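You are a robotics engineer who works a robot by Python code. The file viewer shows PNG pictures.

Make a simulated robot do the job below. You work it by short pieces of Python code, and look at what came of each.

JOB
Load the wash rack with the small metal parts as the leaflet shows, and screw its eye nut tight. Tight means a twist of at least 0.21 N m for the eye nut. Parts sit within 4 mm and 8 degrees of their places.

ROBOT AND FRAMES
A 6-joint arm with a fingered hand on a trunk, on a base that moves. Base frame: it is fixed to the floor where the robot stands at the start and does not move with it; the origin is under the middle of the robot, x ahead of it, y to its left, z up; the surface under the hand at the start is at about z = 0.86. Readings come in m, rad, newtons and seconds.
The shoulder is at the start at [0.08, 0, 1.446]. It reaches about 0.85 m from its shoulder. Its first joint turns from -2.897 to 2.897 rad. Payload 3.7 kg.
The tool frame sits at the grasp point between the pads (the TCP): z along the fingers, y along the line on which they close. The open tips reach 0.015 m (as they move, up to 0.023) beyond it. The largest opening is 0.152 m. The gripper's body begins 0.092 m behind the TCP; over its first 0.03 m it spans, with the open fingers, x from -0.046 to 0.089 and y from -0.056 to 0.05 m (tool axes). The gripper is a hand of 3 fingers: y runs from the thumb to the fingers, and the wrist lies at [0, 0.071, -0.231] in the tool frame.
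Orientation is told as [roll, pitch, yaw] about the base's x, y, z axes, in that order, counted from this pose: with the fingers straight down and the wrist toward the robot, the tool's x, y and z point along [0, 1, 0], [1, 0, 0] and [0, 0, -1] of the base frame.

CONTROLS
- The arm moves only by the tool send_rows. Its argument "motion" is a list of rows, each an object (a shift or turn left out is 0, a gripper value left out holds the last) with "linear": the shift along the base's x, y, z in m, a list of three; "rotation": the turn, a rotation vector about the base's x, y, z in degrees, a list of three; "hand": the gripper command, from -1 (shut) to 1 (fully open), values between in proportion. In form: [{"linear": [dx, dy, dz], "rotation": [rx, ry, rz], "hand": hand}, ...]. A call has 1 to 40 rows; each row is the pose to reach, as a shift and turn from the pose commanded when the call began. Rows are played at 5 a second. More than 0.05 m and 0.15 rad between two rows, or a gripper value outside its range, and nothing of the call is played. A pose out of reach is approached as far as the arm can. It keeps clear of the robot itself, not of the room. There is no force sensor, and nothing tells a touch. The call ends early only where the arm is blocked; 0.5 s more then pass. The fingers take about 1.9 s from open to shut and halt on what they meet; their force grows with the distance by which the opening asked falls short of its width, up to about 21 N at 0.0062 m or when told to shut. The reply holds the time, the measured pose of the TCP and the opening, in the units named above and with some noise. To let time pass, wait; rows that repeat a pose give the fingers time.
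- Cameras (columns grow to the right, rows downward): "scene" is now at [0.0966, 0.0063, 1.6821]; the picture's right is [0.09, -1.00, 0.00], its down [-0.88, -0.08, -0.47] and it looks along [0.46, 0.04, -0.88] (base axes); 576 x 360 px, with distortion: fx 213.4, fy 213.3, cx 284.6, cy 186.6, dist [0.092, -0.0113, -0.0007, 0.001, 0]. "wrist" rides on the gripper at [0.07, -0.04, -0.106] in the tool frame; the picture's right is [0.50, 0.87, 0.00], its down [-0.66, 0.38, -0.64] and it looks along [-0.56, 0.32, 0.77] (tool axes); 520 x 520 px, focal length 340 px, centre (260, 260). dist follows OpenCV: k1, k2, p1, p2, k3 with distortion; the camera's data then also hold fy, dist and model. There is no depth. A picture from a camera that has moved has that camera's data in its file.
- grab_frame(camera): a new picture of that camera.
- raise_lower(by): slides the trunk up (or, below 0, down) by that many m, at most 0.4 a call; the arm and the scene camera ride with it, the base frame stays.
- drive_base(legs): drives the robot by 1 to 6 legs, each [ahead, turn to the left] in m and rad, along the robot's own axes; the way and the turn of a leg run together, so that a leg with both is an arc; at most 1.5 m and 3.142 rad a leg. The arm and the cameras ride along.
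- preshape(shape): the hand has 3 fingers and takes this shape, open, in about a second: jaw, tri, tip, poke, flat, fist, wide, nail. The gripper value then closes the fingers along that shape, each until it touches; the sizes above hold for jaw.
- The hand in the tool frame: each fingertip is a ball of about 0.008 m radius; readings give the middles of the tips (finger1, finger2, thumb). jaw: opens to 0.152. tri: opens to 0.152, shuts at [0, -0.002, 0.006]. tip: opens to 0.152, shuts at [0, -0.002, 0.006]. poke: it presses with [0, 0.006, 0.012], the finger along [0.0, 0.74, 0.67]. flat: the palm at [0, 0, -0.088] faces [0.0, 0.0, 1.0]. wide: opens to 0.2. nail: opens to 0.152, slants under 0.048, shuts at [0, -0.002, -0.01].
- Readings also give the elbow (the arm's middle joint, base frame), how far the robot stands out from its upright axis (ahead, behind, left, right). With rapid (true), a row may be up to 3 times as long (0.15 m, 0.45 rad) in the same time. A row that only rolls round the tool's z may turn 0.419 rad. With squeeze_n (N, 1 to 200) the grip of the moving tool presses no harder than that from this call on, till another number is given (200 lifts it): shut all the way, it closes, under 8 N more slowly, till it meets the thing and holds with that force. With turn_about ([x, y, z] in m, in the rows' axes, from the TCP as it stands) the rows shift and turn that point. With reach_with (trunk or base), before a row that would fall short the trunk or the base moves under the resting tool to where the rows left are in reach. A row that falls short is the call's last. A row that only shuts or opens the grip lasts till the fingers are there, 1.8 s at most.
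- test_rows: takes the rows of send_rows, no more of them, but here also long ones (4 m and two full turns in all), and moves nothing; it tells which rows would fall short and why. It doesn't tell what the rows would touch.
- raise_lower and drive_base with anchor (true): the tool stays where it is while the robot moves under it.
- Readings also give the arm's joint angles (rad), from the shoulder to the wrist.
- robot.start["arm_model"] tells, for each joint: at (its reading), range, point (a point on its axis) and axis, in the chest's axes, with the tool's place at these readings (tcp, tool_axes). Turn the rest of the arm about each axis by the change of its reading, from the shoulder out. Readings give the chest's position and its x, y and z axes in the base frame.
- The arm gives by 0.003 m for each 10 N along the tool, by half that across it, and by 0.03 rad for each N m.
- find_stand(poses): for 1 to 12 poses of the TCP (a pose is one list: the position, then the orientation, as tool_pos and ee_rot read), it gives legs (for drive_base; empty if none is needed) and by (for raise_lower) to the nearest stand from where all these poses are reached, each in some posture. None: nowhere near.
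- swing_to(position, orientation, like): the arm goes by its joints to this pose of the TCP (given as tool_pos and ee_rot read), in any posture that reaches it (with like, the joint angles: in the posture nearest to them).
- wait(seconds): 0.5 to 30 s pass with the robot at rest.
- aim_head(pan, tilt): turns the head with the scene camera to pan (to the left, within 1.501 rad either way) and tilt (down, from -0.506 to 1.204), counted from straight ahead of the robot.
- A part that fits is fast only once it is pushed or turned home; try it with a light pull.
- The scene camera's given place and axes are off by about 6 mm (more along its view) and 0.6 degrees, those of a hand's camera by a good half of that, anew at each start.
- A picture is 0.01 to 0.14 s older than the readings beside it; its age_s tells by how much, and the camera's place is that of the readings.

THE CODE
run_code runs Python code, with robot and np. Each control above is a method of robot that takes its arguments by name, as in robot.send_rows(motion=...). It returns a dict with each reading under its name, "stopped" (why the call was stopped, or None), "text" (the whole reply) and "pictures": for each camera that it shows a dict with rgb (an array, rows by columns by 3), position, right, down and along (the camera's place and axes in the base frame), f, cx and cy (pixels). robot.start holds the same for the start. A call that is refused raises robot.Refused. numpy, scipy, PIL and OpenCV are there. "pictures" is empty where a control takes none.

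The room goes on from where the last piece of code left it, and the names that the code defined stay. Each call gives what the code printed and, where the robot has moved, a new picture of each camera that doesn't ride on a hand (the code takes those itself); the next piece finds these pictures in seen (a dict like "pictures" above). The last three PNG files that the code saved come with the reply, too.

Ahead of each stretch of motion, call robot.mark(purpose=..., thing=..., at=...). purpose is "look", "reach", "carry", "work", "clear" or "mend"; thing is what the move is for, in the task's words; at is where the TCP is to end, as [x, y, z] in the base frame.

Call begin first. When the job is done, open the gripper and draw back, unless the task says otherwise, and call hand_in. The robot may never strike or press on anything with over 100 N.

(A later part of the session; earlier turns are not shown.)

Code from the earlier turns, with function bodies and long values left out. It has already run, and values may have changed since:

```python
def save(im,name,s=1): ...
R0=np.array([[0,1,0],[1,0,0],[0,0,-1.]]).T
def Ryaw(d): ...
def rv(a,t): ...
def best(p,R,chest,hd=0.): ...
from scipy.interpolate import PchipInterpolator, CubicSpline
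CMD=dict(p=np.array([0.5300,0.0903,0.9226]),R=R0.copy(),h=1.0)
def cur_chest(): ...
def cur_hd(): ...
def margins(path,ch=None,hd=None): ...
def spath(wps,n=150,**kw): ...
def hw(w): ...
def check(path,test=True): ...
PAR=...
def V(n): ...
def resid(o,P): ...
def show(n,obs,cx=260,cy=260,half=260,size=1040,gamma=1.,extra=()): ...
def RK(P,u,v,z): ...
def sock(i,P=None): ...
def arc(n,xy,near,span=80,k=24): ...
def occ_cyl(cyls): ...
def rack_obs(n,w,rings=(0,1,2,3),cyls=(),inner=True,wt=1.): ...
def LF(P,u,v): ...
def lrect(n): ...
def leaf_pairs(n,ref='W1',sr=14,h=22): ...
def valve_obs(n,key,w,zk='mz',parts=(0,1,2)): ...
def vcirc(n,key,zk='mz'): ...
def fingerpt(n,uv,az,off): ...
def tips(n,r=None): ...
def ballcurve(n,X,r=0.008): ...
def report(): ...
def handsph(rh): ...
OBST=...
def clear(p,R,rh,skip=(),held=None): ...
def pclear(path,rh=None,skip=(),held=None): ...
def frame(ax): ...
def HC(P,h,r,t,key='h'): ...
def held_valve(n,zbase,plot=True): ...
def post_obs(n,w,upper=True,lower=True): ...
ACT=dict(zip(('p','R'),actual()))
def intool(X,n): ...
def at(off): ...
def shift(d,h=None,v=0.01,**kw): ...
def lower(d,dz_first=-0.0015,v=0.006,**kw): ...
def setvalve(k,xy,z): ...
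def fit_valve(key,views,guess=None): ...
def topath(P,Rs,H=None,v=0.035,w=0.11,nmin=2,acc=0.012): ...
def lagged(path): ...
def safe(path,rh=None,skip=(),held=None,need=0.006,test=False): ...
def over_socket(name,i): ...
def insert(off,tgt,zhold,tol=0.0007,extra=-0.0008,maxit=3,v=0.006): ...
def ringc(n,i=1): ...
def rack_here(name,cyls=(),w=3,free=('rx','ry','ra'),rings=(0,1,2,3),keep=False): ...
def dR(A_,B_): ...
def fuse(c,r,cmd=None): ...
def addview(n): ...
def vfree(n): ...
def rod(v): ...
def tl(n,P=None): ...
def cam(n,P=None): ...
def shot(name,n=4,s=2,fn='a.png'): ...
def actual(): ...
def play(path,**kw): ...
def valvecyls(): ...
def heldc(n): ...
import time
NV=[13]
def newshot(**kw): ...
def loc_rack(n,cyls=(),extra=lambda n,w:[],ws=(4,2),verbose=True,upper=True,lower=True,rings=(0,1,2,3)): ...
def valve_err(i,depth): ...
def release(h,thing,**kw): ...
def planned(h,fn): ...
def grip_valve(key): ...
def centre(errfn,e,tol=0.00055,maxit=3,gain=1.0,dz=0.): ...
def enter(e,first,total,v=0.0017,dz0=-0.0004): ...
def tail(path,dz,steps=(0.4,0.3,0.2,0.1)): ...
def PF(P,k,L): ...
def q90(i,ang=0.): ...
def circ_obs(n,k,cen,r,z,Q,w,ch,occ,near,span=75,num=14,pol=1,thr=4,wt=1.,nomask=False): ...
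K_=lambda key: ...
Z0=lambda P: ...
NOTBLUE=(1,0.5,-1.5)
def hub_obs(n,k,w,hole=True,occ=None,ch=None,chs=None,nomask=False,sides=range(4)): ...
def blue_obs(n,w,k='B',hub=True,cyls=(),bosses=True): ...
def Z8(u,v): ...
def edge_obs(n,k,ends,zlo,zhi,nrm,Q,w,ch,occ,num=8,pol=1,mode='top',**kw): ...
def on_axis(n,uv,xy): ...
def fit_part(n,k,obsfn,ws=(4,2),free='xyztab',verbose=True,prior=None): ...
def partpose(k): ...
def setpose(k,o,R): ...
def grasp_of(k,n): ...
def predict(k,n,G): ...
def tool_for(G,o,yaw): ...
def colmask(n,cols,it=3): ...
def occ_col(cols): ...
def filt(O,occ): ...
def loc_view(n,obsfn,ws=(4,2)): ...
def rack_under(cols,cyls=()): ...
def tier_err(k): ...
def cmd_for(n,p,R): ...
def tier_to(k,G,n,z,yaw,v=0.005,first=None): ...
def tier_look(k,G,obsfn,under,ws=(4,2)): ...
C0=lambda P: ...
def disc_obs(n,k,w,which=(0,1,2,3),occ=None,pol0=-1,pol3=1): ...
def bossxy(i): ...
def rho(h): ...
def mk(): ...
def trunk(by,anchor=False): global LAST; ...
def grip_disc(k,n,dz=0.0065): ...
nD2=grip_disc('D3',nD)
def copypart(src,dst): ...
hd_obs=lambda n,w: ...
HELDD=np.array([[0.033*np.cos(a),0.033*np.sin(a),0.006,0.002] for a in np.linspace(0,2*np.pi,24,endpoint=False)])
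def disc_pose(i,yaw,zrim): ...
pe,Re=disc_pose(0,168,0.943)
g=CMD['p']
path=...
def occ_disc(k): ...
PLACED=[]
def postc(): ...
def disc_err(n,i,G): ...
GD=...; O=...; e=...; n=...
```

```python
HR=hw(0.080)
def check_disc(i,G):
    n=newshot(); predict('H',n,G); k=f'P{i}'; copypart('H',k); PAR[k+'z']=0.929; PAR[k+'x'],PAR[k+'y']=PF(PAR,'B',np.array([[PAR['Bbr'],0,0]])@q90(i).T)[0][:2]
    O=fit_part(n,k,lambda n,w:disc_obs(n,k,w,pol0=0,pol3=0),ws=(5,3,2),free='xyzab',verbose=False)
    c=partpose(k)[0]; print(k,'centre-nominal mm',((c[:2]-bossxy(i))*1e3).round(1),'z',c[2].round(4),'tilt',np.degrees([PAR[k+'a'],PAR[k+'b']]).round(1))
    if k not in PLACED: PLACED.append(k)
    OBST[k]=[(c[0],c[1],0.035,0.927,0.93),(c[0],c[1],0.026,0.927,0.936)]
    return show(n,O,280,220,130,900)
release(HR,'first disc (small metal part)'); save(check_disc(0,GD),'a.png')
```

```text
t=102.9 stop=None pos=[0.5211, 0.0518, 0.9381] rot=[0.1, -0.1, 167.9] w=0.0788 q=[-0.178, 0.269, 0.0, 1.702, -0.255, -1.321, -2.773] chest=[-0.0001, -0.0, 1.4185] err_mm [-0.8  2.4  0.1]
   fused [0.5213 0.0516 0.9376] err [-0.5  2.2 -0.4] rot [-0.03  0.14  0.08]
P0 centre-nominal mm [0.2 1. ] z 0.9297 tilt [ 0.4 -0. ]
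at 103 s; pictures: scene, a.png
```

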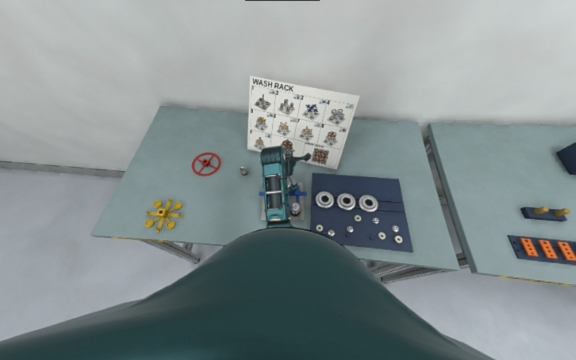

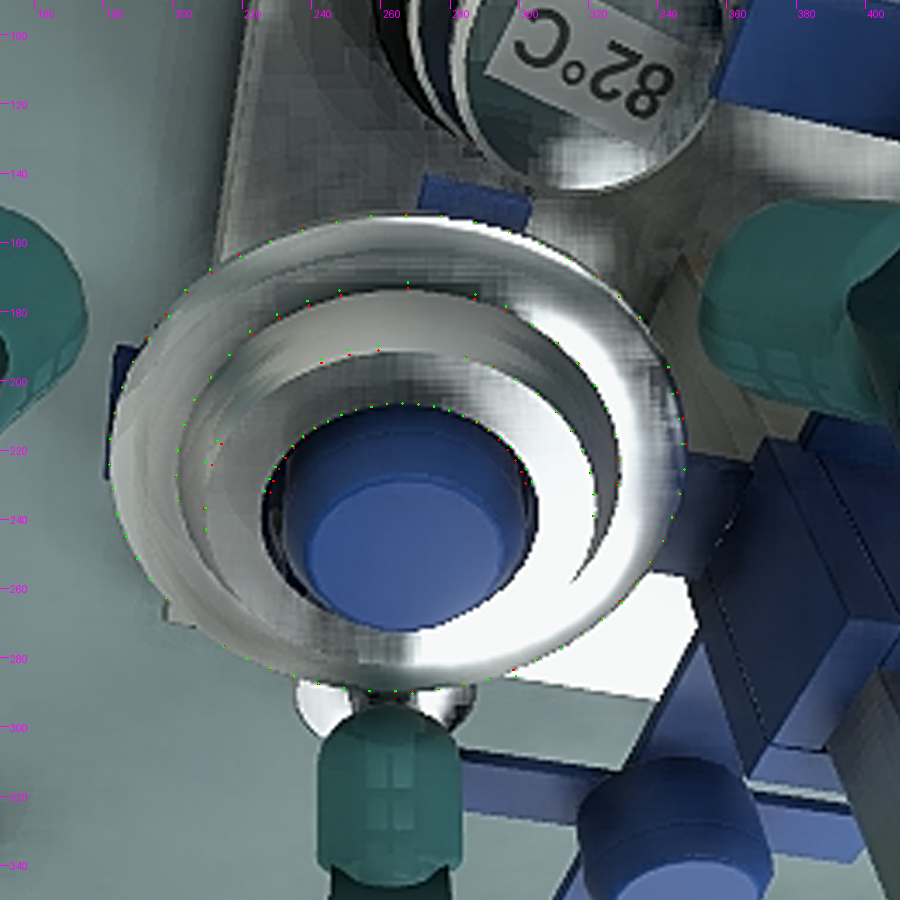

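```python
_hs={}
def handsph_c(rh):
    k=round(rh,3)
    if k not in _hs: _hs[k]=handsph(k)
    return _hs[k]
def fastclear(P,Rs,rhs,skip=(),held=None,floor=0.869):
    cy=np.array([c for k,L in OBST.items() if k not in skip for c in L]); out=[]
    p0=LF(PAR,0.,0.); ex_=LF(PAR,1.,0.)-p0; nn=np.cross(ex_,LF(PAR,0.,1.)-p0)
    for p,R,rh in zip(P,Rs,rhs):
        S=handsph_c(rh)
        if held is not None: S=np.vstack([S,held])
        X=p+S[:,:3]@R.T; u=(X-p0)@ex_
        d=(np.hypot(np.maximum((X-p0)@nn,0),np.maximum(0,np.maximum(u-0.165,-0.275-u)))-S[:,3]).min()-0.015
        c=cy[(np.hypot(cy[:,0]-p[0],cy[:,1]-p[1])-cy[:,2]<0.14)&(cy[:,4]>p[2]-0.08)]
        if len(c):
            a=np.hypot(X[:,:1]-c[:,0],X[:,1:2]-c[:,1])-c[:,2]; b=np.maximum(X[:,2:]-c[:,4],c[:,3]-X[:,2:])
            d=min(d,(np.hypot(np.maximum(a,0),np.maximum(b,0))+np.minimum(np.maximum(a,b),0)-S[:,3:]).min())
        out.append(d)
    return np.array(out)
def yawof(R): return np.degrees(np.arctan2(R[1,1],R[0,1]))%360
def plan(pe,Re,he,up=0.02,down=0.015,rh=None,held=None,skip=(),want=0.018,iters=500,init=None,seed=0,nv=3,zmin=0.92,v=0.04,hs=None):
    p0,R0_,h0=CMD['p'].copy(),CMD['R'].copy(),CMD['h']; pe=np.array(pe,float); ch,hd=cur_chest(),cur_hd(); y0,y1=yawof(R0_),yawof(Re)
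    a,b=p0+[0,0,up],pe+[0,0,down]; fr=np.linspace(0,1,nv+2)[1:-1]
    hs=[h0+(he-h0)*f for f in fr] if hs is None else hs
    def wps(x):
        x=x.reshape(-1,4); return [(a,R0_,h0)]+[(q[:3],Ryaw(q[3]*1000),h) for q,h in zip(x,hs)]+[(b,Re,he),(pe,Re,he)]
    def dense(x,n=44):
        W=[(p0,R0_,h0)]+wps(x); P=np.array([w[0] for w in W]); Y=np.radians([yawof(w[1]) for w in W]); H=[w[2] for w in W]
        d=np.linalg.norm(np.diff(P,axis=0),axis=1)+0.1*np.abs(np.diff(Y))+1e-4; s=np.r_[0,np.cumsum(d**0.8)]; t=np.linspace(0,s[-1],n)
        Z=PchipInterpolator(s,np.c_[P,Y])(t); return Z[:,:3],Z[:,3],np.interp(t,s,H)
    def Rz(y): return q90(0,y)@R0
    ce=fastclear([p0,pe],[R0_,Re],[rh or rho(h0),rh or rho(he)],skip,held); me=[best(p0,R0_,ch,hd)[1],best(pe,Re,ch,hd)[1]]
    def cost(x,bound=1e9):
        P,Y,H=dense(x); dP=np.diff(P,axis=0); dl=np.linalg.norm(dP,axis=1); T=dP/dl[:,None]
        c=np.maximum(dl,np.abs(np.diff(Y))*0.3).sum()+0.3*dl.sum()+0.03*np.abs(np.diff(Y)).sum()+0.05*(np.linalg.norm(np.diff(T,axis=0),axis=1)**2).sum()
        far=np.minimum(np.linalg.norm((P-p0)[:,:2],axis=1),np.linalg.norm((P-pe)[:,:2],axis=1))
        c+=5*(np.maximum(0,zmin-P[:,2])*np.clip(far/0.03,0,1)).sum()
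        if c>bound: return c
        Rs=[Rz(y) for y in Y]; d=fastclear(P,Rs,[rh or rho(h) for h in H],skip,held)
        need=np.minimum(want,np.minimum(ce[0]+0.25*np.linalg.norm(P-p0,axis=1),ce[1]+0.25*np.linalg.norm(P-pe,axis=1))-0.001)
        c+=15*np.maximum(0,need-d).sum()
        if c>bound: return c
        o=[best(p,R,ch,hd) for p,R in zip(P[::3],Rs[::3])]; m=np.array([max(q[1],-0.5) for q in o])
        c+=2*np.maximum(0,min(0.1,min(me))-m).sum()+sum(1.0 for q in o if q[0] is not None and q[0][6]>0)
        return c
    rng=np.random.default_rng(seed); cands=[]
    for dx,dz in((0,0),(0,0.06),(0,0.11),(0.09,0.02),(-0.09,0.02),(0.05,0.06),(-0.05,0.06)) if init is None else ():
        cands.append(np.array([[*(a+(b-a)*f+np.array([dx,0,dz])*np.sin(np.pi*f)**0.5),(y0+(y1-y0)*f)/1000] for f in fr]).ravel())
    if init is not None: cands=[np.array([[*q[:3],q[3]/1000] for q in init]).ravel()]
    def refine(x,it):
        s=cost(x)
        for i in range(it):
            y=x.copy().reshape(-1,4); j=rng.random(len(y))<0.5; j[rng.integers(len(y))]=True
            y[j]+=rng.normal(size=(j.sum(),4))*[1,1.3,1,0.4]*rng.choice([0.025,0.01,0.004]); y=y.ravel(); t=cost(y,s)
            if t<s: x,s=y,t
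        return s,x
    res=sorted([refine(x,iters//4) for x in cands],key=lambda r:r[0]); s,x=refine(res[0][1],iters)
    print('cost',round(s,3),'via',(x.reshape(-1,4)*[1,1,1,1000]).round(3).tolist())
    return spath(wps(x),v=v,w=0.125)
t0=time.time()
def to_disc(k,thing):
    d=np.array([PAR[k+'x'],PAR[k+'y'],0.905]); path=plan(d-[0.0002,0.0005,0],Ryaw(89.8),hw(0.086),up=0.012,down=0.012)
    if safe(path,need=-0.002):
        robot.mark(purpose='reach',thing=thing,at=[float(d[0]),float(d[1]),0.884]); play(path); return newshot(fn='b.png')
d=np.array([PAR['D2x'],PAR['D2y'],0.905]); path=plan(d-[0.0002,0.0005,0],Ryaw(89.8),hw(0.086),up=0.012,down=0.012); print(time.time()-t0)
safe(path); print(fastclear(*zip(*[(p,R,rho(h)) for p,R,h in path])).round(3))
```

```text
cost 0.638 via [[0.507, -0.031, 0.985, 148.739], [0.493, -0.117, 0.991, 131.26], [0.477, -0.233, 0.962, 107.014]]
5.895059108734131
rows 16 min margin 0.21 max dq 0.12
clear mm {'post': (16, 0), 'v0': (10, 0), 'v3': (16, 0), 'blue': (2, 0), 'P0': (2, 0)}
clear mm {'post': (14, 0), 'v0': (8, 0), 'v3': (15, 0), 'blue': (2, 0), 'P0': (1, 0)}
NOT SAFE
[0.005 0.008 0.01  0.018 0.025 0.036 0.047 0.065 0.086 0.138 0.129 0.124 0.123 0.124 0.12  0.117]
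at 103 s; pictures: none, as the robot has not moved
```

```python
robot.mark(purpose='reach',thing='second disc (small metal part)',at=[float(d[0]),float(d[1]),0.884]); play(path); n=newshot()
def take_disc(k,n,dz=0.0065):
    O=fit_part(n,k,lambda n,w:disc_obs(n,k,w),free='xy'); n2=grip_disc(k,n,dz)
    copypart(k,'H'); O=fit_part(n2,'H',hd_obs,ws=(6,3,2),free='xyzab',verbose=False); G=grasp_of('H',n2); print('in hand',G[0],'tilt',np.degrees([PAR['Ha'],PAR['Hb']]).round(1)); return G
GD=take_disc('D2',n)
pe,Re=disc_pose(1,168,0.943)
path=tail(plan(pe+[0,0,0.008],Re,-1,up=0.015,down=0.015,rh=0.042,held=HELDD,iters=800),0.008,(0.4,0.35,0.25))
safe(path,0.042,held=HELDD); print(fastclear(*zip(*[(p,R,0.042) for p,R,h in path]),held=HELDD).round(3))
```

```text
t=106.5 stop=None pos=[0.4792, -0.2932, 0.9055] rot=[0.0, -0.3, 90.1] w=0.0855 q=[0.51, 0.494, 0.0, 1.218, -0.604, -1.367, -2.063] chest=[-0.0, -0.0002, 1.4185] err_mm [0.7 0.1 0.5]
   fused [ 0.4791 -0.2929  0.9055] err [0.6 0.4 0.5] rot [ 0.35 -0.05  0.32]
n 122 med|r| 0.15 out 0.02 D2x=0.4789(0.1) D2y=-0.2926(0.1)
t=107.4 stop=None pos=[0.4759, -0.2925, 0.8844] rot=[0.0, -0.3, 90.1] w=0.0845 q=[0.513, 0.489, 0.0, 1.143, -0.614, -1.302, -2.019] chest=[-0.0001, -0.0001, 1.4185] err_mm [-2.5  0.5  0.6]
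   fused [ 0.4763 -0.2929  0.8842] err [-2.1  0.1  0.4] rot [0.37 0.01 0.29]
off mm [-2.5714 -0.221  -0.3055]
t=108.7 stop=None pos=[0.4761, -0.2909, 0.884] rot=[0.0, -0.5, 90.1] w=0.0645 q=[0.511, 0.489, 0.0, 1.145, -0.614, -1.302, -2.019] chest=[-0.0005, 0.0002, 1.4185] err_mm [-2.3  2.1  0.2]
   fused [ 0.4766 -0.2918  0.8842] err [-1.8  1.2  0.4] rot [ 0.39 -0.06  0.34]
[[0.0372, 0.0213, 0.006], [-0.0373, 0.0219, 0.0057], [0.0, -0.039, 0.0058]]
in hand [-0.0003  0.0023  0.006 ] tilt [-0.  -0.1]
cost 0.846 via [[0.424, -0.2, 0.971, 112.14], [0.372, -0.077, 0.997, 135.874], [0.392, 0.084, 1.023, 164.496]]
rows 23 min margin 0.18 max dq 0.21
clear mm {'post': (11, 18), 'v0': (17, 22), 'v1': (22, 22), 'blue': (3, 19), 'P0': (7, 22)}
clear mm {'post': (11, 18), 'v0': (17, 24), 'v1': (22, 24), 'blue': (3, 19), 'P0': (7, 24)}
NOT SAFE
[0.118 0.123 0.13  0.145 0.167 0.191 0.091 0.085 0.074 0.058 0.053 0.041 0.019 0.02  0.021 0.02  0.013 0.011 0.003 0.003 0.003 0.003 0.003]
at 109 s; pictures: scene, a.png
```

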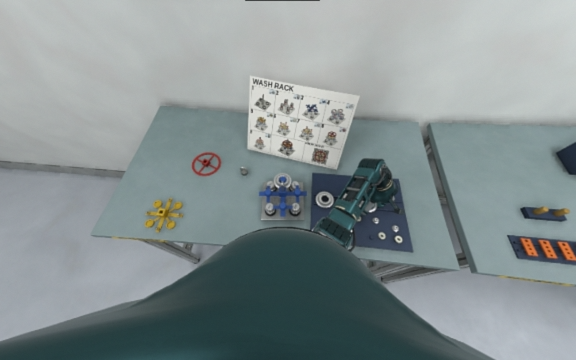

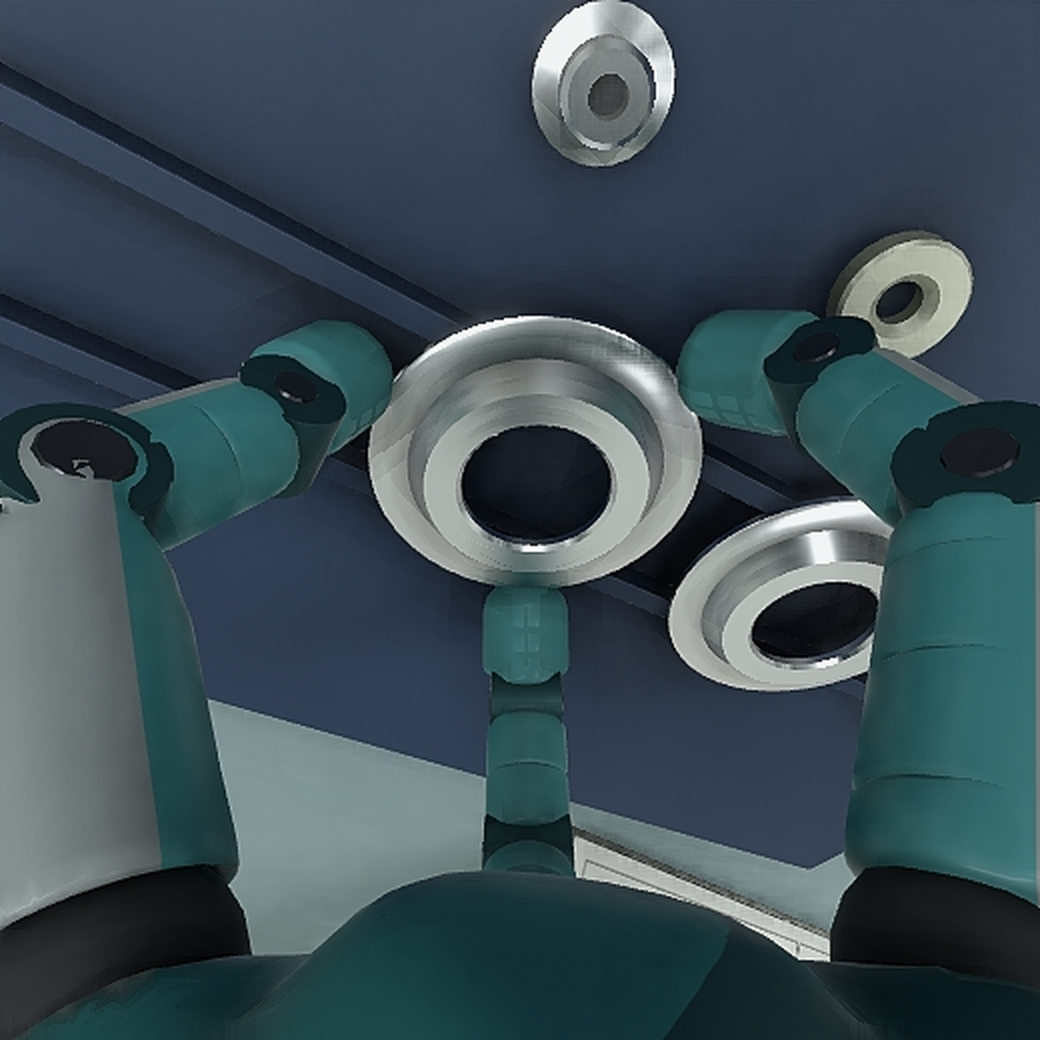

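```python
def place_disc(i,G,stop=0.001):
    n=newshot(); e,G,O=disc_err(n,i,G); save(show(n,O,300,200,190,800),'b.png')
    if np.linalg.norm(e[:2])>0.0035: print('too far off'); return G,False
    z0=ACT['p'][2]; lower([-e[0],-e[1],-(e[2]-stop)],dz_first=-0.002,v=0.0035); print('went',(z0-ACT['p'][2])*1e3)
    n=newshot(); e,G,O=disc_err(n,i,G); save(show(n,O,300,200,190,800),'c.png')
    return G,(e[2]<stop+0.002 and np.linalg.norm(e[:2])<0.003)
robot.mark(purpose='carry',thing='second disc (small metal part)',at=[*map(float,pe[:2]),0.935]); play(path)
GD,ok=place_disc(1,GD)
if ok: release(HR,'second disc (small metal part)'); save(check_disc(1,GD),'a.png')
```

```text
t=113.8 stop=None pos=[0.4632, 0.1017, 0.9493] rot=[0.1, -0.2, 167.9] w=0.0641 q=[-0.358, 0.155, 0.0, 1.908, -0.358, -1.459, -2.644] chest=[-0.0, 0.0001, 1.4185] err_mm [1.8 1.3 0.3]
   fused [0.4624 0.1013 0.9491] err [0.9 0.9 0.1] rot [-0.1   0.14  0.03]
n 80 med|r| 0.4 out 0.01 Bx=0.4646(0.1) By=0.0452(0.1) Bz=0.9245(0.2) Bt=0.0951(1.3) Ba=0.0022(2.6) Bb=-0.0046(4.3)
hole-boss mm [ 1.02  1.28 13.81] disc tilt [-0.1 -0.4] slip [-0.2 -0.2 -0.3] blue yaw 0.43
t=115.3 stop=None pos=[0.4614, 0.0994, 0.9349] rot=[0.0, -0.2, 167.9] w=0.0642 q=[-0.354, 0.14, 0.0, 1.876, -0.358, -1.414, -2.63] chest=[-0.0001, 0.0001, 1.4185] err_mm [ 1.   0.2 -1.3]
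   fused [0.4607 0.0999 0.9357] err [ 0.3  0.7 -0.5] rot [-0.03  0.18  0.06]
went 13.421018071475888
n 83 med|r| 0.42 out 0.16 Bx=0.4638(0.1) By=0.0449(0.1) Bz=0.9244(0.2) Bt=0.0965(1.5) Ba=-0.0202(2.1) Bb=0.0035(5.1)
hole-boss mm [ 0.5  -1.02  1.82] disc tilt [-3.7 -1.9] slip [ 1.1 -0.7 -0.1] blue yaw 0.51
t=116.8 stop=None pos=[0.4607, 0.1009, 0.9357] rot=[0.2, -0.1, 167.9] w=0.078 q=[-0.358, 0.14, 0.0, 1.876, -0.361, -1.414, -2.628] chest=[-0.0007, 0.0001, 1.4185] err_mm [ 0.3  1.7 -0.5]
   fused [0.4608 0.1006 0.9363] err [0.4 1.5 0.1] rot [-0.22  0.08  0.06]
P1 centre-nominal mm [ 0.8 -0.9] z 0.9289 tilt [-6.   1.6]
at 117 s; pictures: scene, b.png, c.png, a.png
```

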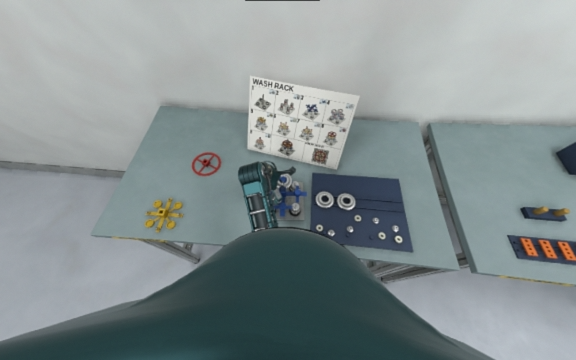

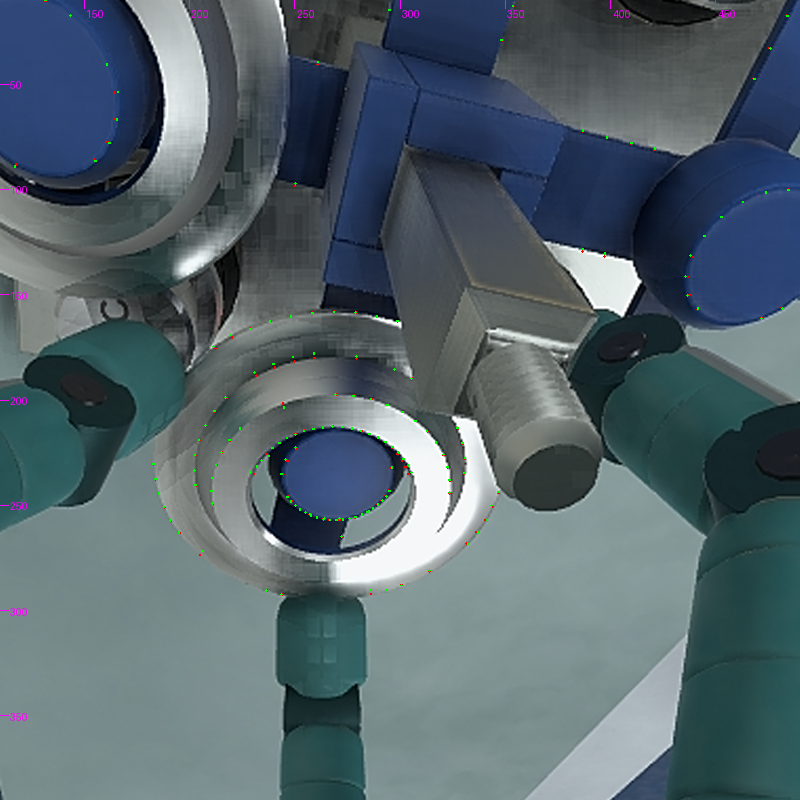

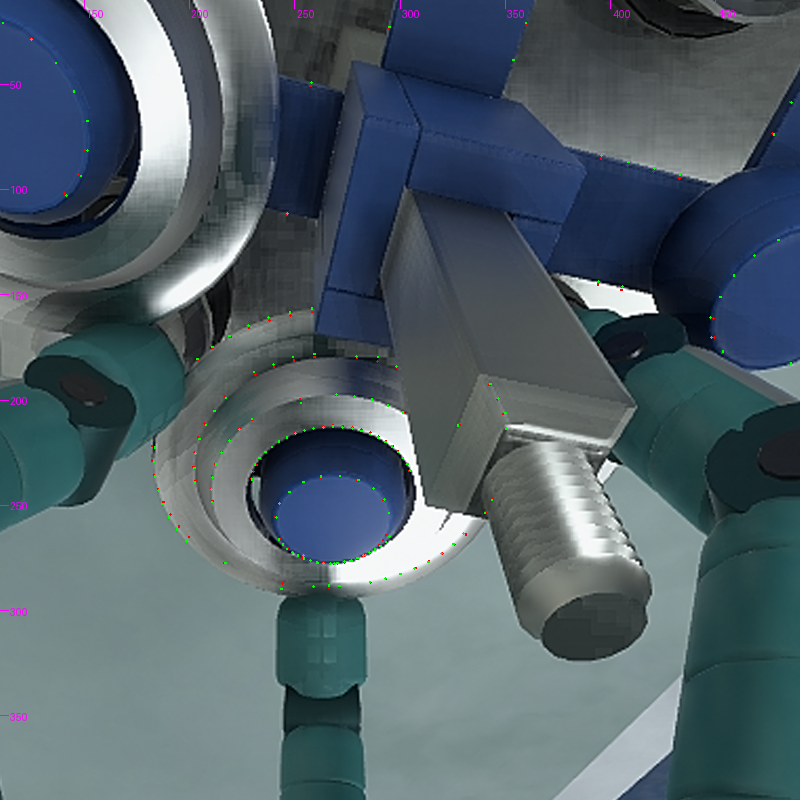

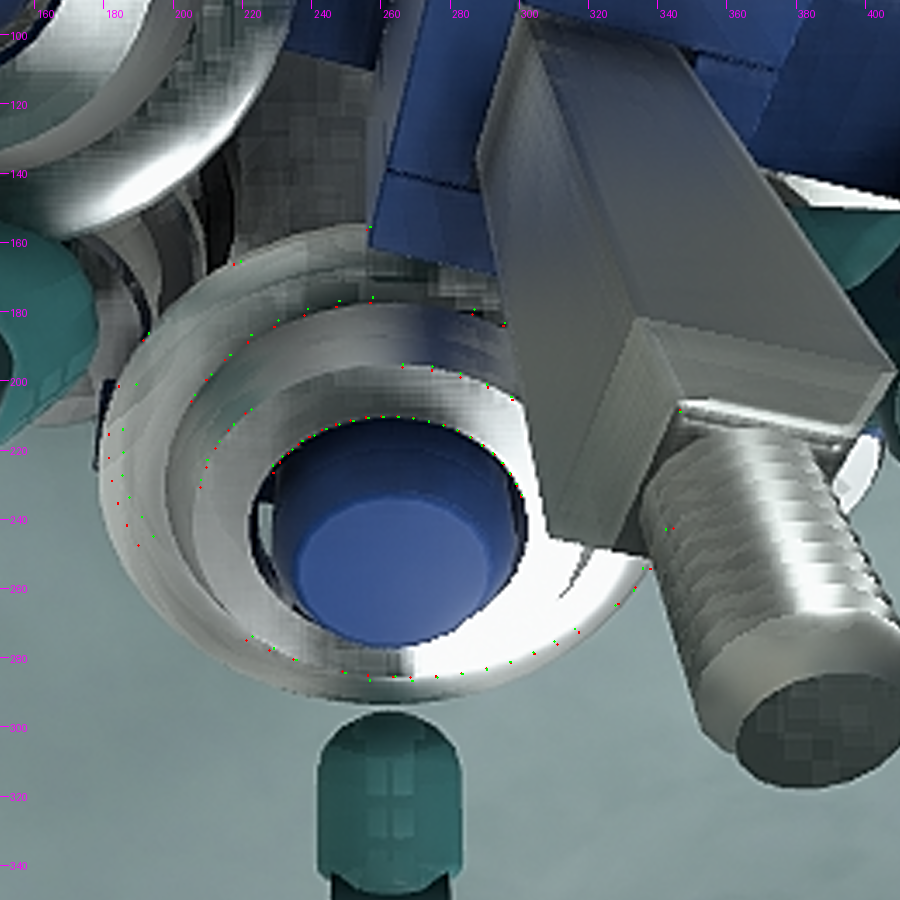

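```python
def hubocc(): return occ_cyl([(PAR['rx'],PAR['ry'],0.0095,0.92,1.02),(PAR['rx'],PAR['ry'],0.0185,0.93,0.96)])
def check_disc(i,G,n=None):
    n=n or newshot(); k=f'P{i}'; best_=None
    for dx,dy in((0,0),(0.0015,0),(-0.0015,0),(0,0.0015),(0,-0.0015)):
        b=bossxy(i); setpose(k,np.r_[b+[dx,dy],0.9295],np.eye(3))
        ob=lambda n,w:disc_obs(n,k,w,pol0=0,pol3=0,occ=hubocc())
        fit_part(n,k,ob,ws=(4,3),free='xy',verbose=False); O=fit_part(n,k,ob,ws=(3,2),free='xyzab',verbose=False)
        r=np.concatenate([resid(o,PAR) for o in O if len(o['t'])]); sc=(np.abs(r)<0.6).sum()
        if best_ is None or sc>best_[0]: best_=(sc,partpose(k),O,len(r))
    setpose(k,*best_[1]); O=best_[2]
    c=partpose(k)[0]; print(k,'inliers',best_[0],best_[3],'centre-nominal mm',((c[:2]-bossxy(i))*1e3).round(1),'z',c[2].round(4),'tilt',np.degrees([PAR[k+'a'],PAR[k+'b']]).round(1))
    if k not in PLACED: PLACED.append(k)
    OBST[k]=[(c[0],c[1],0.035,0.927,0.93),(c[0],c[1],0.026,0.927,0.936)]
    return show(n,O,280,220,130,800)
save(check_disc(1,GD,f'W{NV[0]-1}'),'c.png')
def disc_err(n,i,G):
    predict('H',n,G); ob=lambda n,w:disc_obs(n,'H',w,pol0=0,pol3=0,occ=hubocc())
    O1=fit_part(n,'H',ob,ws=(3,2),free='xyzab',verbose=False,prior=dict(Hz=(PAR['Hz'],0.0004),Ha=(PAR['Ha'],0.006),Hb=(PAR['Hb'],0.006)))
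    G2=grasp_of('H',n); PAR.update(Ba=0.,Bb=0.)
    def ob(n,w):
        O=blue_obs(n,w,hub=False,cyls=postc())
        O.append(circ_obs(n,'B',lambda P:(P['Bbr'],0),K_('Bbt'),K_('Bbh'),q90(i),w,NOTBLUE,None,0,70,20,1,wt=1.5))
        for k in['H']+PLACED: filt(O,occ_disc(k))
        return O
    O2=fit_part(n,'B',ob,ws=(6,3,2),verbose=False,prior=dict(Bx=(PAR['rx'],.0006),By=(PAR['ry'],.0006),Bz=(PAR['z1'],.0004),Ba=(0,.006),Bb=(0,.006)))
    b=PF(PAR,'B',np.array([[PAR['Bbr'],0,0.012]])@q90(i).T)[0]; h=PF(PAR,'H',[[0,0,0.005]])[0]
    e=np.r_[(h-b)[:2],PAR['Hz']-0.9295]; print('hole-boss mm',(e*1e3).round(2),'disc tilt',np.degrees([PAR['Ha'],PAR['Hb']]).round(1),'slip',((G2[0]-G[0])*1e3).round(1),'blue yaw',np.degrees(PAR['Bt']-PAR['ra']).round(2))
    return e,G2,O1+O2
n=to_disc('D1','third disc (small metal part)')
```

```text
P1 inliers 52 76 centre-nominal mm [ 1.5 -0.9] z 0.9314 tilt [-0.4  0.2]
cost 0.629 via [[0.496, 0.002, 1.003, 141.222], [0.503, -0.032, 1.001, 134.122], [0.491, -0.132, 0.977, 112.854]]
rows 16 min margin 0.33 max dq 0.09
clear mm {'post': (11, 3), 'v0': (8, 0), 'v1': (15, 0), 'blue': (0, 0), 'P0': (-2, 0), 'P1': (3, 0)}
clear mm {'post': (10, 0), 'v0': (7, 0), 'v1': (14, 0), 'blue': (0, 0), 'P0': (-3, 0), 'P1': (2, 0)}
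NOT SAFE
at 117 s; pictures: c.png
```

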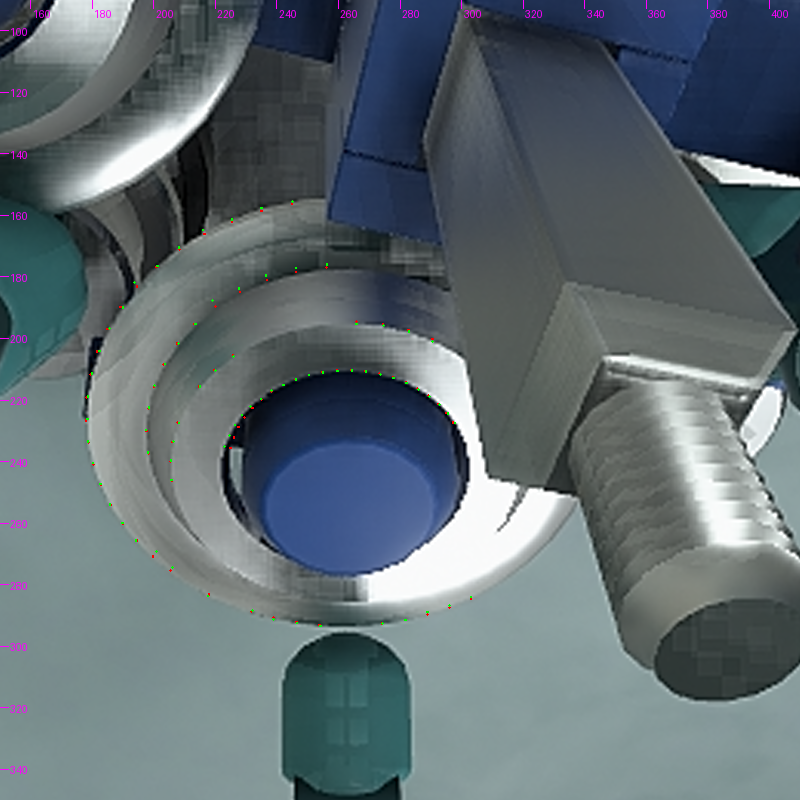

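```python
CAGE=np.array([[0,0,z,0.028] for z in(-0.02,-0.045)])
def to_disc(k,thing,up=0.014):
    d=np.array([PAR[k+'x'],PAR[k+'y'],0.905]); path=plan(d-[0.0002,0.0005,0],Ryaw(89.8),hw(0.086),up=up,down=0.012,held=CAGE,iters=800)
    check(path,False); c1=fastclear(*zip(*[(p,R,rho(h)) for p,R,h in path])); c2=fastclear(*zip(*[(p,R,rho(h)) for p,R,h in lagged(path)])); print(c1.round(3),c2.round(3))
    if min(c1[2:].min(),c2[3:].min())>0.005 and margins(path)[0].min()>0.02:
        robot.mark(purpose='reach',thing=thing,at=[float(d[0]),float(d[1]),0.884]); play(path); return newshot(fn='b.png')
n=to_disc('D1','third disc (small metal part)',up=0.02)
if n: GD=take_disc('D1',n)
```

```text
cost 0.678 via [[0.501, 0.029, 1.052, 142.552], [0.515, -0.052, 1.031, 125.584], [0.491, -0.15, 0.976, 103.788]]
rows 16 min margin 0.18 max dq 0.11
[0.001 0.013 0.014 0.009 0.016 0.03  0.044 0.058 0.08  0.081 0.081 0.091 0.111 0.101 0.093 0.089] [-0.002  0.008  0.014  0.009  0.008  0.018  0.033  0.046  0.064  0.077  0.079  0.081  0.096  0.108  0.098  0.093  0.091  0.09 ]
t=120.5 stop=None pos=[0.4781, -0.2072, 0.9033] rot=[0.1, 0.0, 90.0] w=0.0848 q=[0.33, 0.375, 0.0, 1.41, -0.654, -1.529, -1.96] chest=[-0.0002, -0.0, 1.4185] err_mm [-0.6  1.3 -1.7]
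   fused [ 0.4782 -0.2074  0.9045] err [-0.5  1.  -0.5] rot [-0.02 -0.06  0.25]
n 126 med|r| 0.13 out 0.05 D1x=0.4786(0.1) D1y=-0.2078(0.1)
t=121.4 stop=None pos=[0.4791, -0.2072, 0.8838] rot=[0.1, 0.0, 90.1] w=0.085 q=[0.328, 0.374, 0.0, 1.335, -0.658, -1.47, -1.913] chest=[-0.0002, -0.0, 1.4185] err_mm [ 0.1  1.4 -0.8]
   fused [ 0.479  -0.2077  0.8841] err [ 0.   0.9 -0.5] rot [-0.01 -0.01  0.27]
off mm [ 0.4049  0.0545 -0.3982]
t=122.7 stop=None pos=[0.4789, -0.2071, 0.8838] rot=[0.1, 0.0, 90.1] w=0.0639 q=[0.328, 0.374, 0.0, 1.335, -0.658, -1.47, -1.913] chest=[-0.0001, -0.0, 1.4185] err_mm [-0.1  1.5 -0.8]
   fused [ 0.4789 -0.2077  0.8841] err [-0.1  0.9 -0.5] rot [-0.   -0.    0.27]
[[0.0378, 0.0218, 0.0054], [-0.0361, 0.0205, 0.0066], [0.0, -0.039, 0.0057]]
in hand [0.0011 0.0017 0.0062] tilt [ 0.2 -0.2]
at 123 s; pictures: scene, b.png, a.png
```

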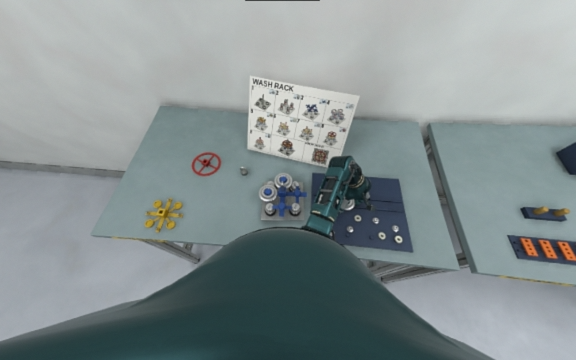

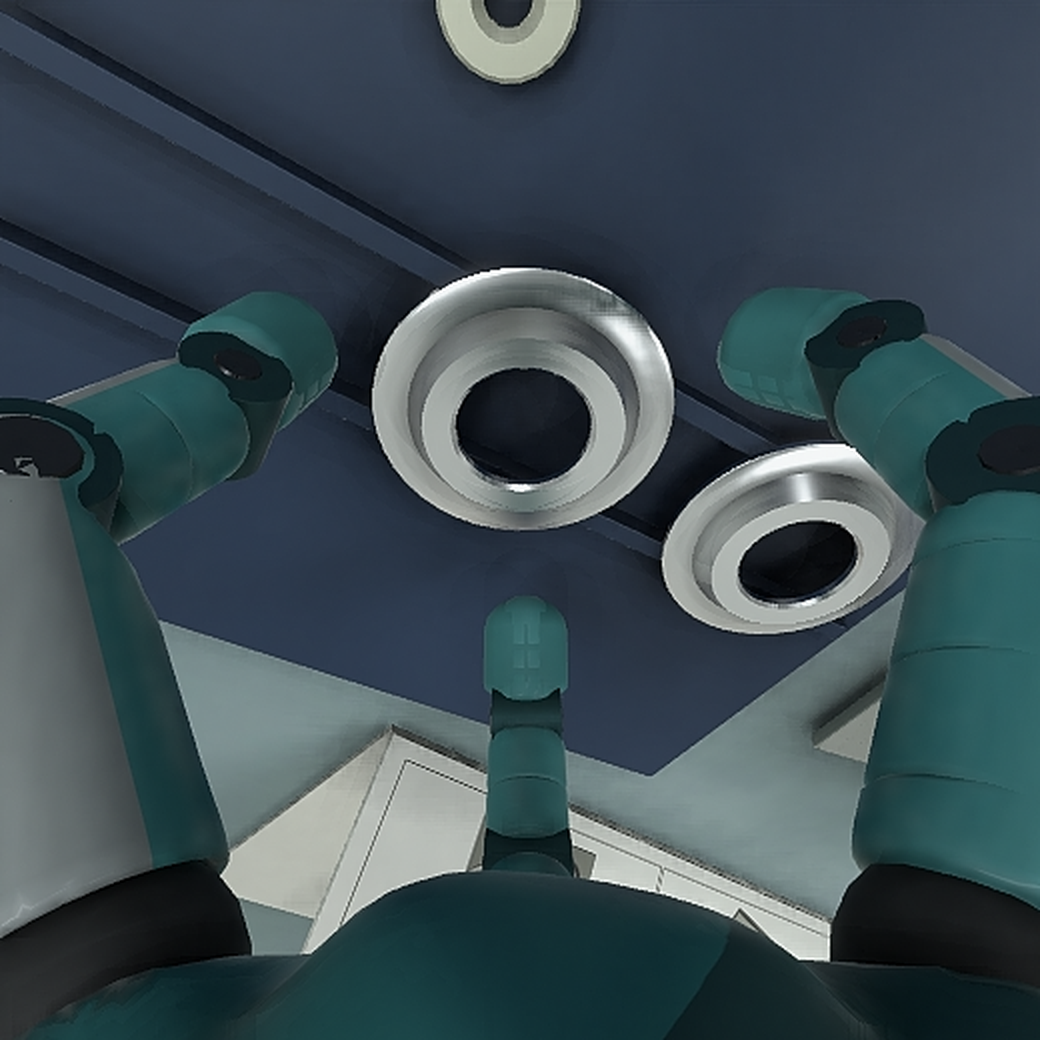

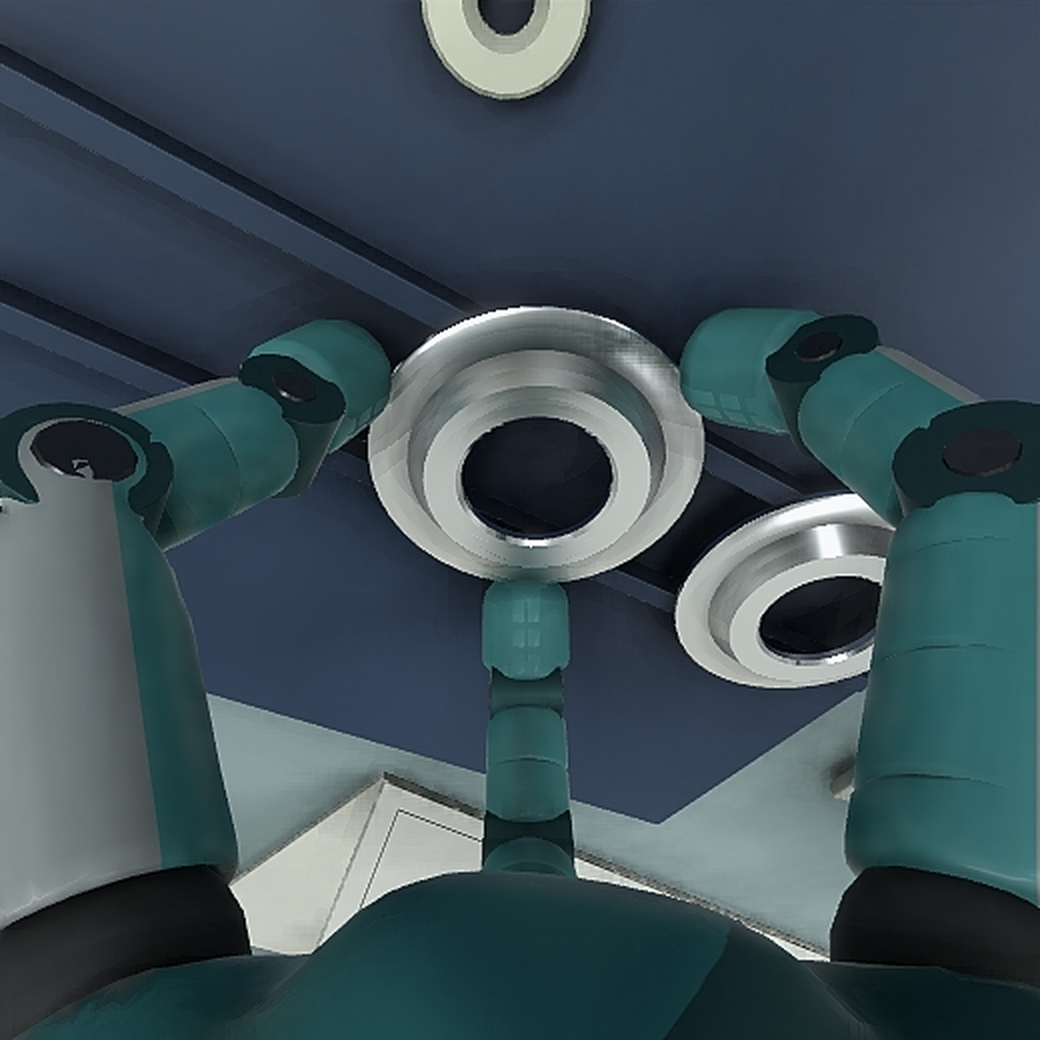

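```python
def heldd(G): return np.array([[G[0][0]+0.033*np.cos(a),G[0][1]+0.033*np.sin(a),G[0][2],0.002] for a in np.linspace(0,2*np.pi,24,endpoint=False)])
def go(path,rh=None,held=None,need=0.004,skip=(),skipn=0,**mk):
    m=check(path,False); f=lambda pp:fastclear(*zip(*[(p,R,rh or rho(h)) for p,R,h in pp]),skip=skip,held=held); c1,c2=f(path),f(lagged(path))
    print('clear',(c1*1e3).round().astype(int).tolist(),'lag min',round(c2[skipn:].min()*1e3,1))
    if m>0.02 and min(c1[skipn:].min(),c2[skipn+(skipn>0):].min())>need:
        robot.mark(**mk); r=play(path); return not r['stopped']
    print('NOT PLAYED'); return False
pe,Re=disc_pose(2,143,0.943)
path=tail(plan(pe+[0,0,0.008],Re,-1,up=0.015,down=0.012,rh=0.042,held=heldd(GD),iters=600,nv=2),0.008,(0.4,0.35,0.25))
if go(path,0.042,heldd(GD),need=0.002,purpose='carry',thing='third disc (small metal part)',at=[*map(float,pe[:2]),0.935]):
    GD,ok=place_disc(2,GD)
    if ok: release(HR,'third disc (small metal part)'); save(check_disc(2,GD),'a.png')
```

```text
cost 0.518 via [[0.443, -0.113, 0.982, 112.239], [0.416, -0.036, 1.004, 128.46]]
rows 16 min margin 0.19 max dq 0.17
clear [88, 97, 114, 85, 61, 49, 42, 28, 18, 18, 12, 5, 5, 5, 5, 5] lag min 4.8
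t=126.2 stop=None pos=[0.4091, 0.0413, 0.9486] rot=[0.1, -0.1, 142.7] w=0.0639 q=[-0.298, 0.021, 0.0, 2.075, -0.552, -1.634, -2.36] chest=[-0.0, -0.0, 1.4185] err_mm [-1.1  1.  -0.6]
   fused [0.4095 0.041  0.9485] err [-0.7  0.7 -0.7] rot [-0.01  0.1  -0.13]
hole-boss mm [-0.89 -0.81 12.8 ] disc tilt [ 0.2 -0.2] slip [-0.2  0.  -0. ] blue yaw -2.23
t=127.3 stop=None pos=[0.4109, 0.0419, 0.9378] rot=[0.0, 0.1, 142.7] w=0.0639 q=[-0.302, 0.014, 0.0, 2.04, -0.552, -1.599, -2.335] chest=[-0.0, 0.0001, 1.4185] err_mm [-0.2  0.8  0.4]
   fused [0.4109 0.042  0.9382] err [-0.3  0.9  0.7] rot [ 0.01  0.01 -0.1 ]
went 10.332061994760888
hole-boss mm [0.43 0.61 2.43] disc tilt [ 0.2 -0.4] slip [0. 0. 0.] blue yaw -2.07
t=128.5 stop=None pos=[0.4108, 0.042, 0.9381] rot=[0.0, 0.1, 142.7] w=0.0789 q=[-0.302, 0.014, 0.0, 2.042, -0.552, -1.599, -2.335] chest=[-0.0001, -0.0, 1.4185] err_mm [-0.3  0.9  0.7]
   fused [0.4108 0.0421 0.9384] err [-0.3  1.   1. ] rot [ 0.03 -0.04 -0.11]
P2 inliers 86 124 centre-nominal mm [0.4 1.5] z 0.9301 tilt [ 0.2 -0.3]
at 129 s; pictures: scene, b.png, c.png, a.png
```

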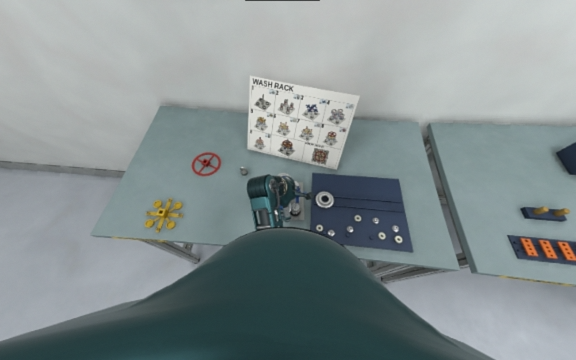

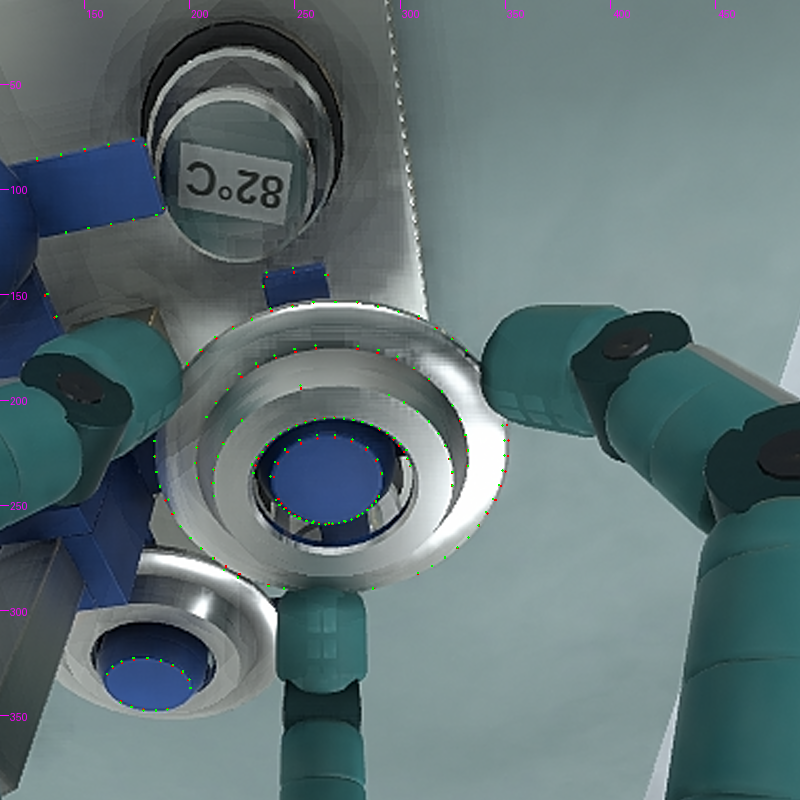

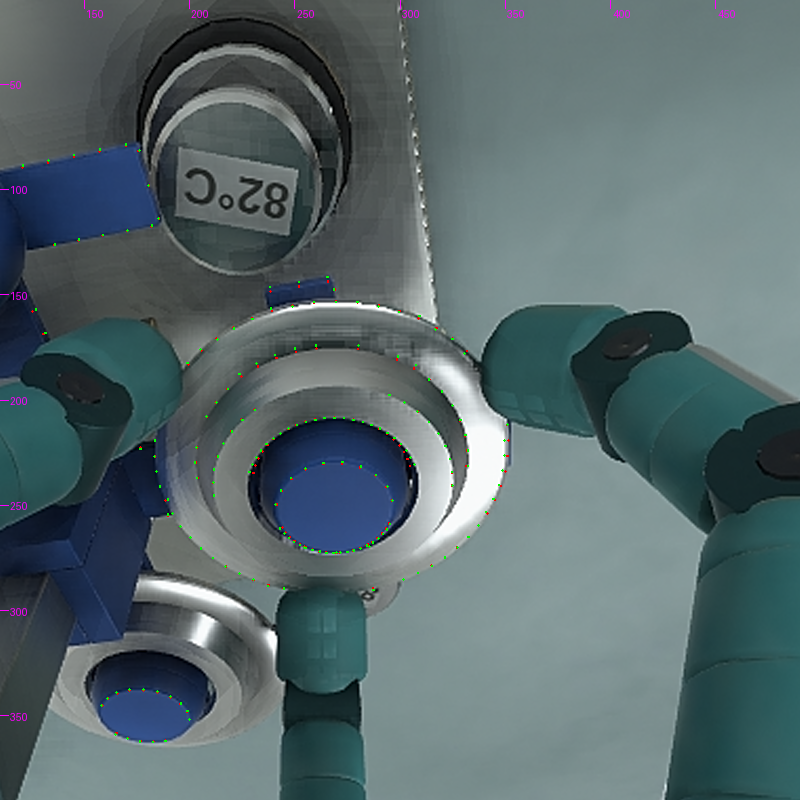

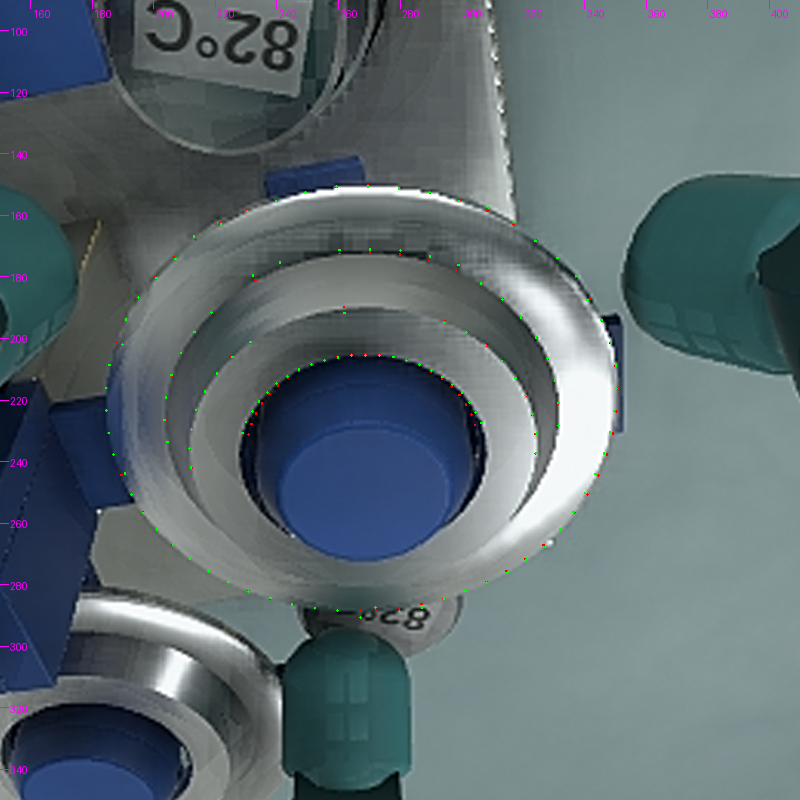

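```python
n=to_disc('D0','fourth disc (small metal part)',up=0.016)
if n:
    print(fastclear([np.array([PAR['D0x'],PAR['D0y'],0.884])],[CMD['R']],[0.051]))
    GD=take_disc('D0',n)
```

```text
cost 0.438 via [[0.413, -0.002, 0.984, 128.399], [0.435, -0.059, 0.979, 115.784], [0.47, -0.114, 0.942, 100.11]]
rows 14 min margin 0.2 max dq 0.14
[0.003 0.009 0.014 0.02  0.009 0.006 0.02  0.019 0.028 0.039 0.05  0.051 0.049 0.049] [0.001 0.006 0.009 0.015 0.017 0.003 0.012 0.016 0.022 0.027 0.039 0.049 0.05  0.05  0.049 0.049]
at 129 s; pictures: none, as the robot has not moved
```

```python
def plan_ok(pe,Re,he,need=0.008,rh=None,held=None,chk=None,skip=(),tries=4,skipn=2,post=lambda p:p,**kw):
    bestp=None
    for t in range(tries):
        path=post(plan(pe,Re,he,rh=rh,held=held,skip=skip,seed=t,**dict(dict(want=0.02+0.004*t,v=0.04-0.004*t),**kw)))
        f=lambda pp:fastclear(*zip(*[(p,R,rh or rho(h)) for p,R,h in pp]),skip=skip,held=chk)
        c1,c2=f(path),f(lagged(path)); end=min(need,c1[-1]-0.001)
        sc=min(np.min(c1[skipn:-5]-need),np.min(c2[skipn+1:-6]-need),np.min(c1[-5:]-end),np.min(c2[-6:]-end))
        if margins(path)[0].min()<0.02: sc-=1
        if bestp is None or sc>bestp[0]: bestp=(sc,path)
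        if sc>=0: break
    print('score',round(bestp[0]*1e3,1)); return bestp[1]
d=np.array([PAR['D0x'],PAR['D0y'],0.905])
path=plan_ok(d-[0.0002,0.0005,0],Ryaw(89.8),hw(0.086),held=CAGE,up=0.016,down=0.012)
if go(path,need=0.007,skipn=2,purpose='reach',thing='fourth disc (small metal part)',at=[float(d[0]),float(d[1]),0.884]):
    n=newshot(fn='b.png'); GD=take_disc('D0',n)
```

```text
cost 0.446 via [[0.422, -0.027, 0.992, 127.394], [0.432, -0.051, 0.991, 121.049], [0.45, -0.077, 0.982, 114.199]]
cost 0.446 via [[0.406, 0.015, 0.978, 131.68], [0.407, -0.024, 0.987, 121.841], [0.428, -0.079, 0.971, 108.688]]
score 4.2
rows 13 min margin 0.16 max dq 0.15
clear [3, 9, 13, 20, 16, 16, 25, 20, 23, 37, 51, 49, 49] lag min 9.1
t=131.6 stop=None pos=[0.4808, -0.1236, 0.9039] rot=[0.2, -0.2, 90.0] w=0.0843 q=[0.133, 0.326, 0.0, 1.487, -0.693, -1.676, -1.829] chest=[-0.0001, 0.0001, 1.4185] err_mm [ 2.2 -0.4 -1.1]
   fused [ 0.4801 -0.1237  0.9046] err [ 1.5 -0.5 -0.4] rot [0.18 0.15 0.19]
n 119 med|r| 0.34 out 0.03 D0x=0.4783(0.1) D0y=-0.1222(0.1)
t=132.6 stop=None pos=[0.4754, -0.1202, 0.8844] rot=[0.1, -0.2, 90.0] w=0.0843 q=[0.126, 0.305, 0.0, 1.443, -0.691, -1.628, -1.782] chest=[-0.0, -0.0, 1.4185] err_mm [-1.7  1.6 -0.1]
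   fused [ 0.4757 -0.1206  0.8846] err [-1.3  1.2  0.1] rot [0.12 0.07 0.19]
off mm [-2.5293  1.5916  0.1303]
t=133.9 stop=None pos=[0.4755, -0.1207, 0.8846] rot=[0.1, -0.2, 90.0] w=0.0648 q=[0.127, 0.305, 0.0, 1.443, -0.691, -1.628, -1.782] chest=[-0.0001, -0.0, 1.4185] err_mm [-1.6  1.1  0.1]
   fused [ 0.4757 -0.121   0.8847] err [-1.3  0.8  0.3] rot [0.12 0.06 0.16]
[[0.0341, 0.0195, 0.0054], [-0.0361, 0.0205, 0.0066], [0.0004, -0.041, 0.0059]]
in hand [-0.0018 -0.0001  0.0066] tilt [ 0.3 -0.2]
at 134 s; pictures: scene, b.png, a.png
```

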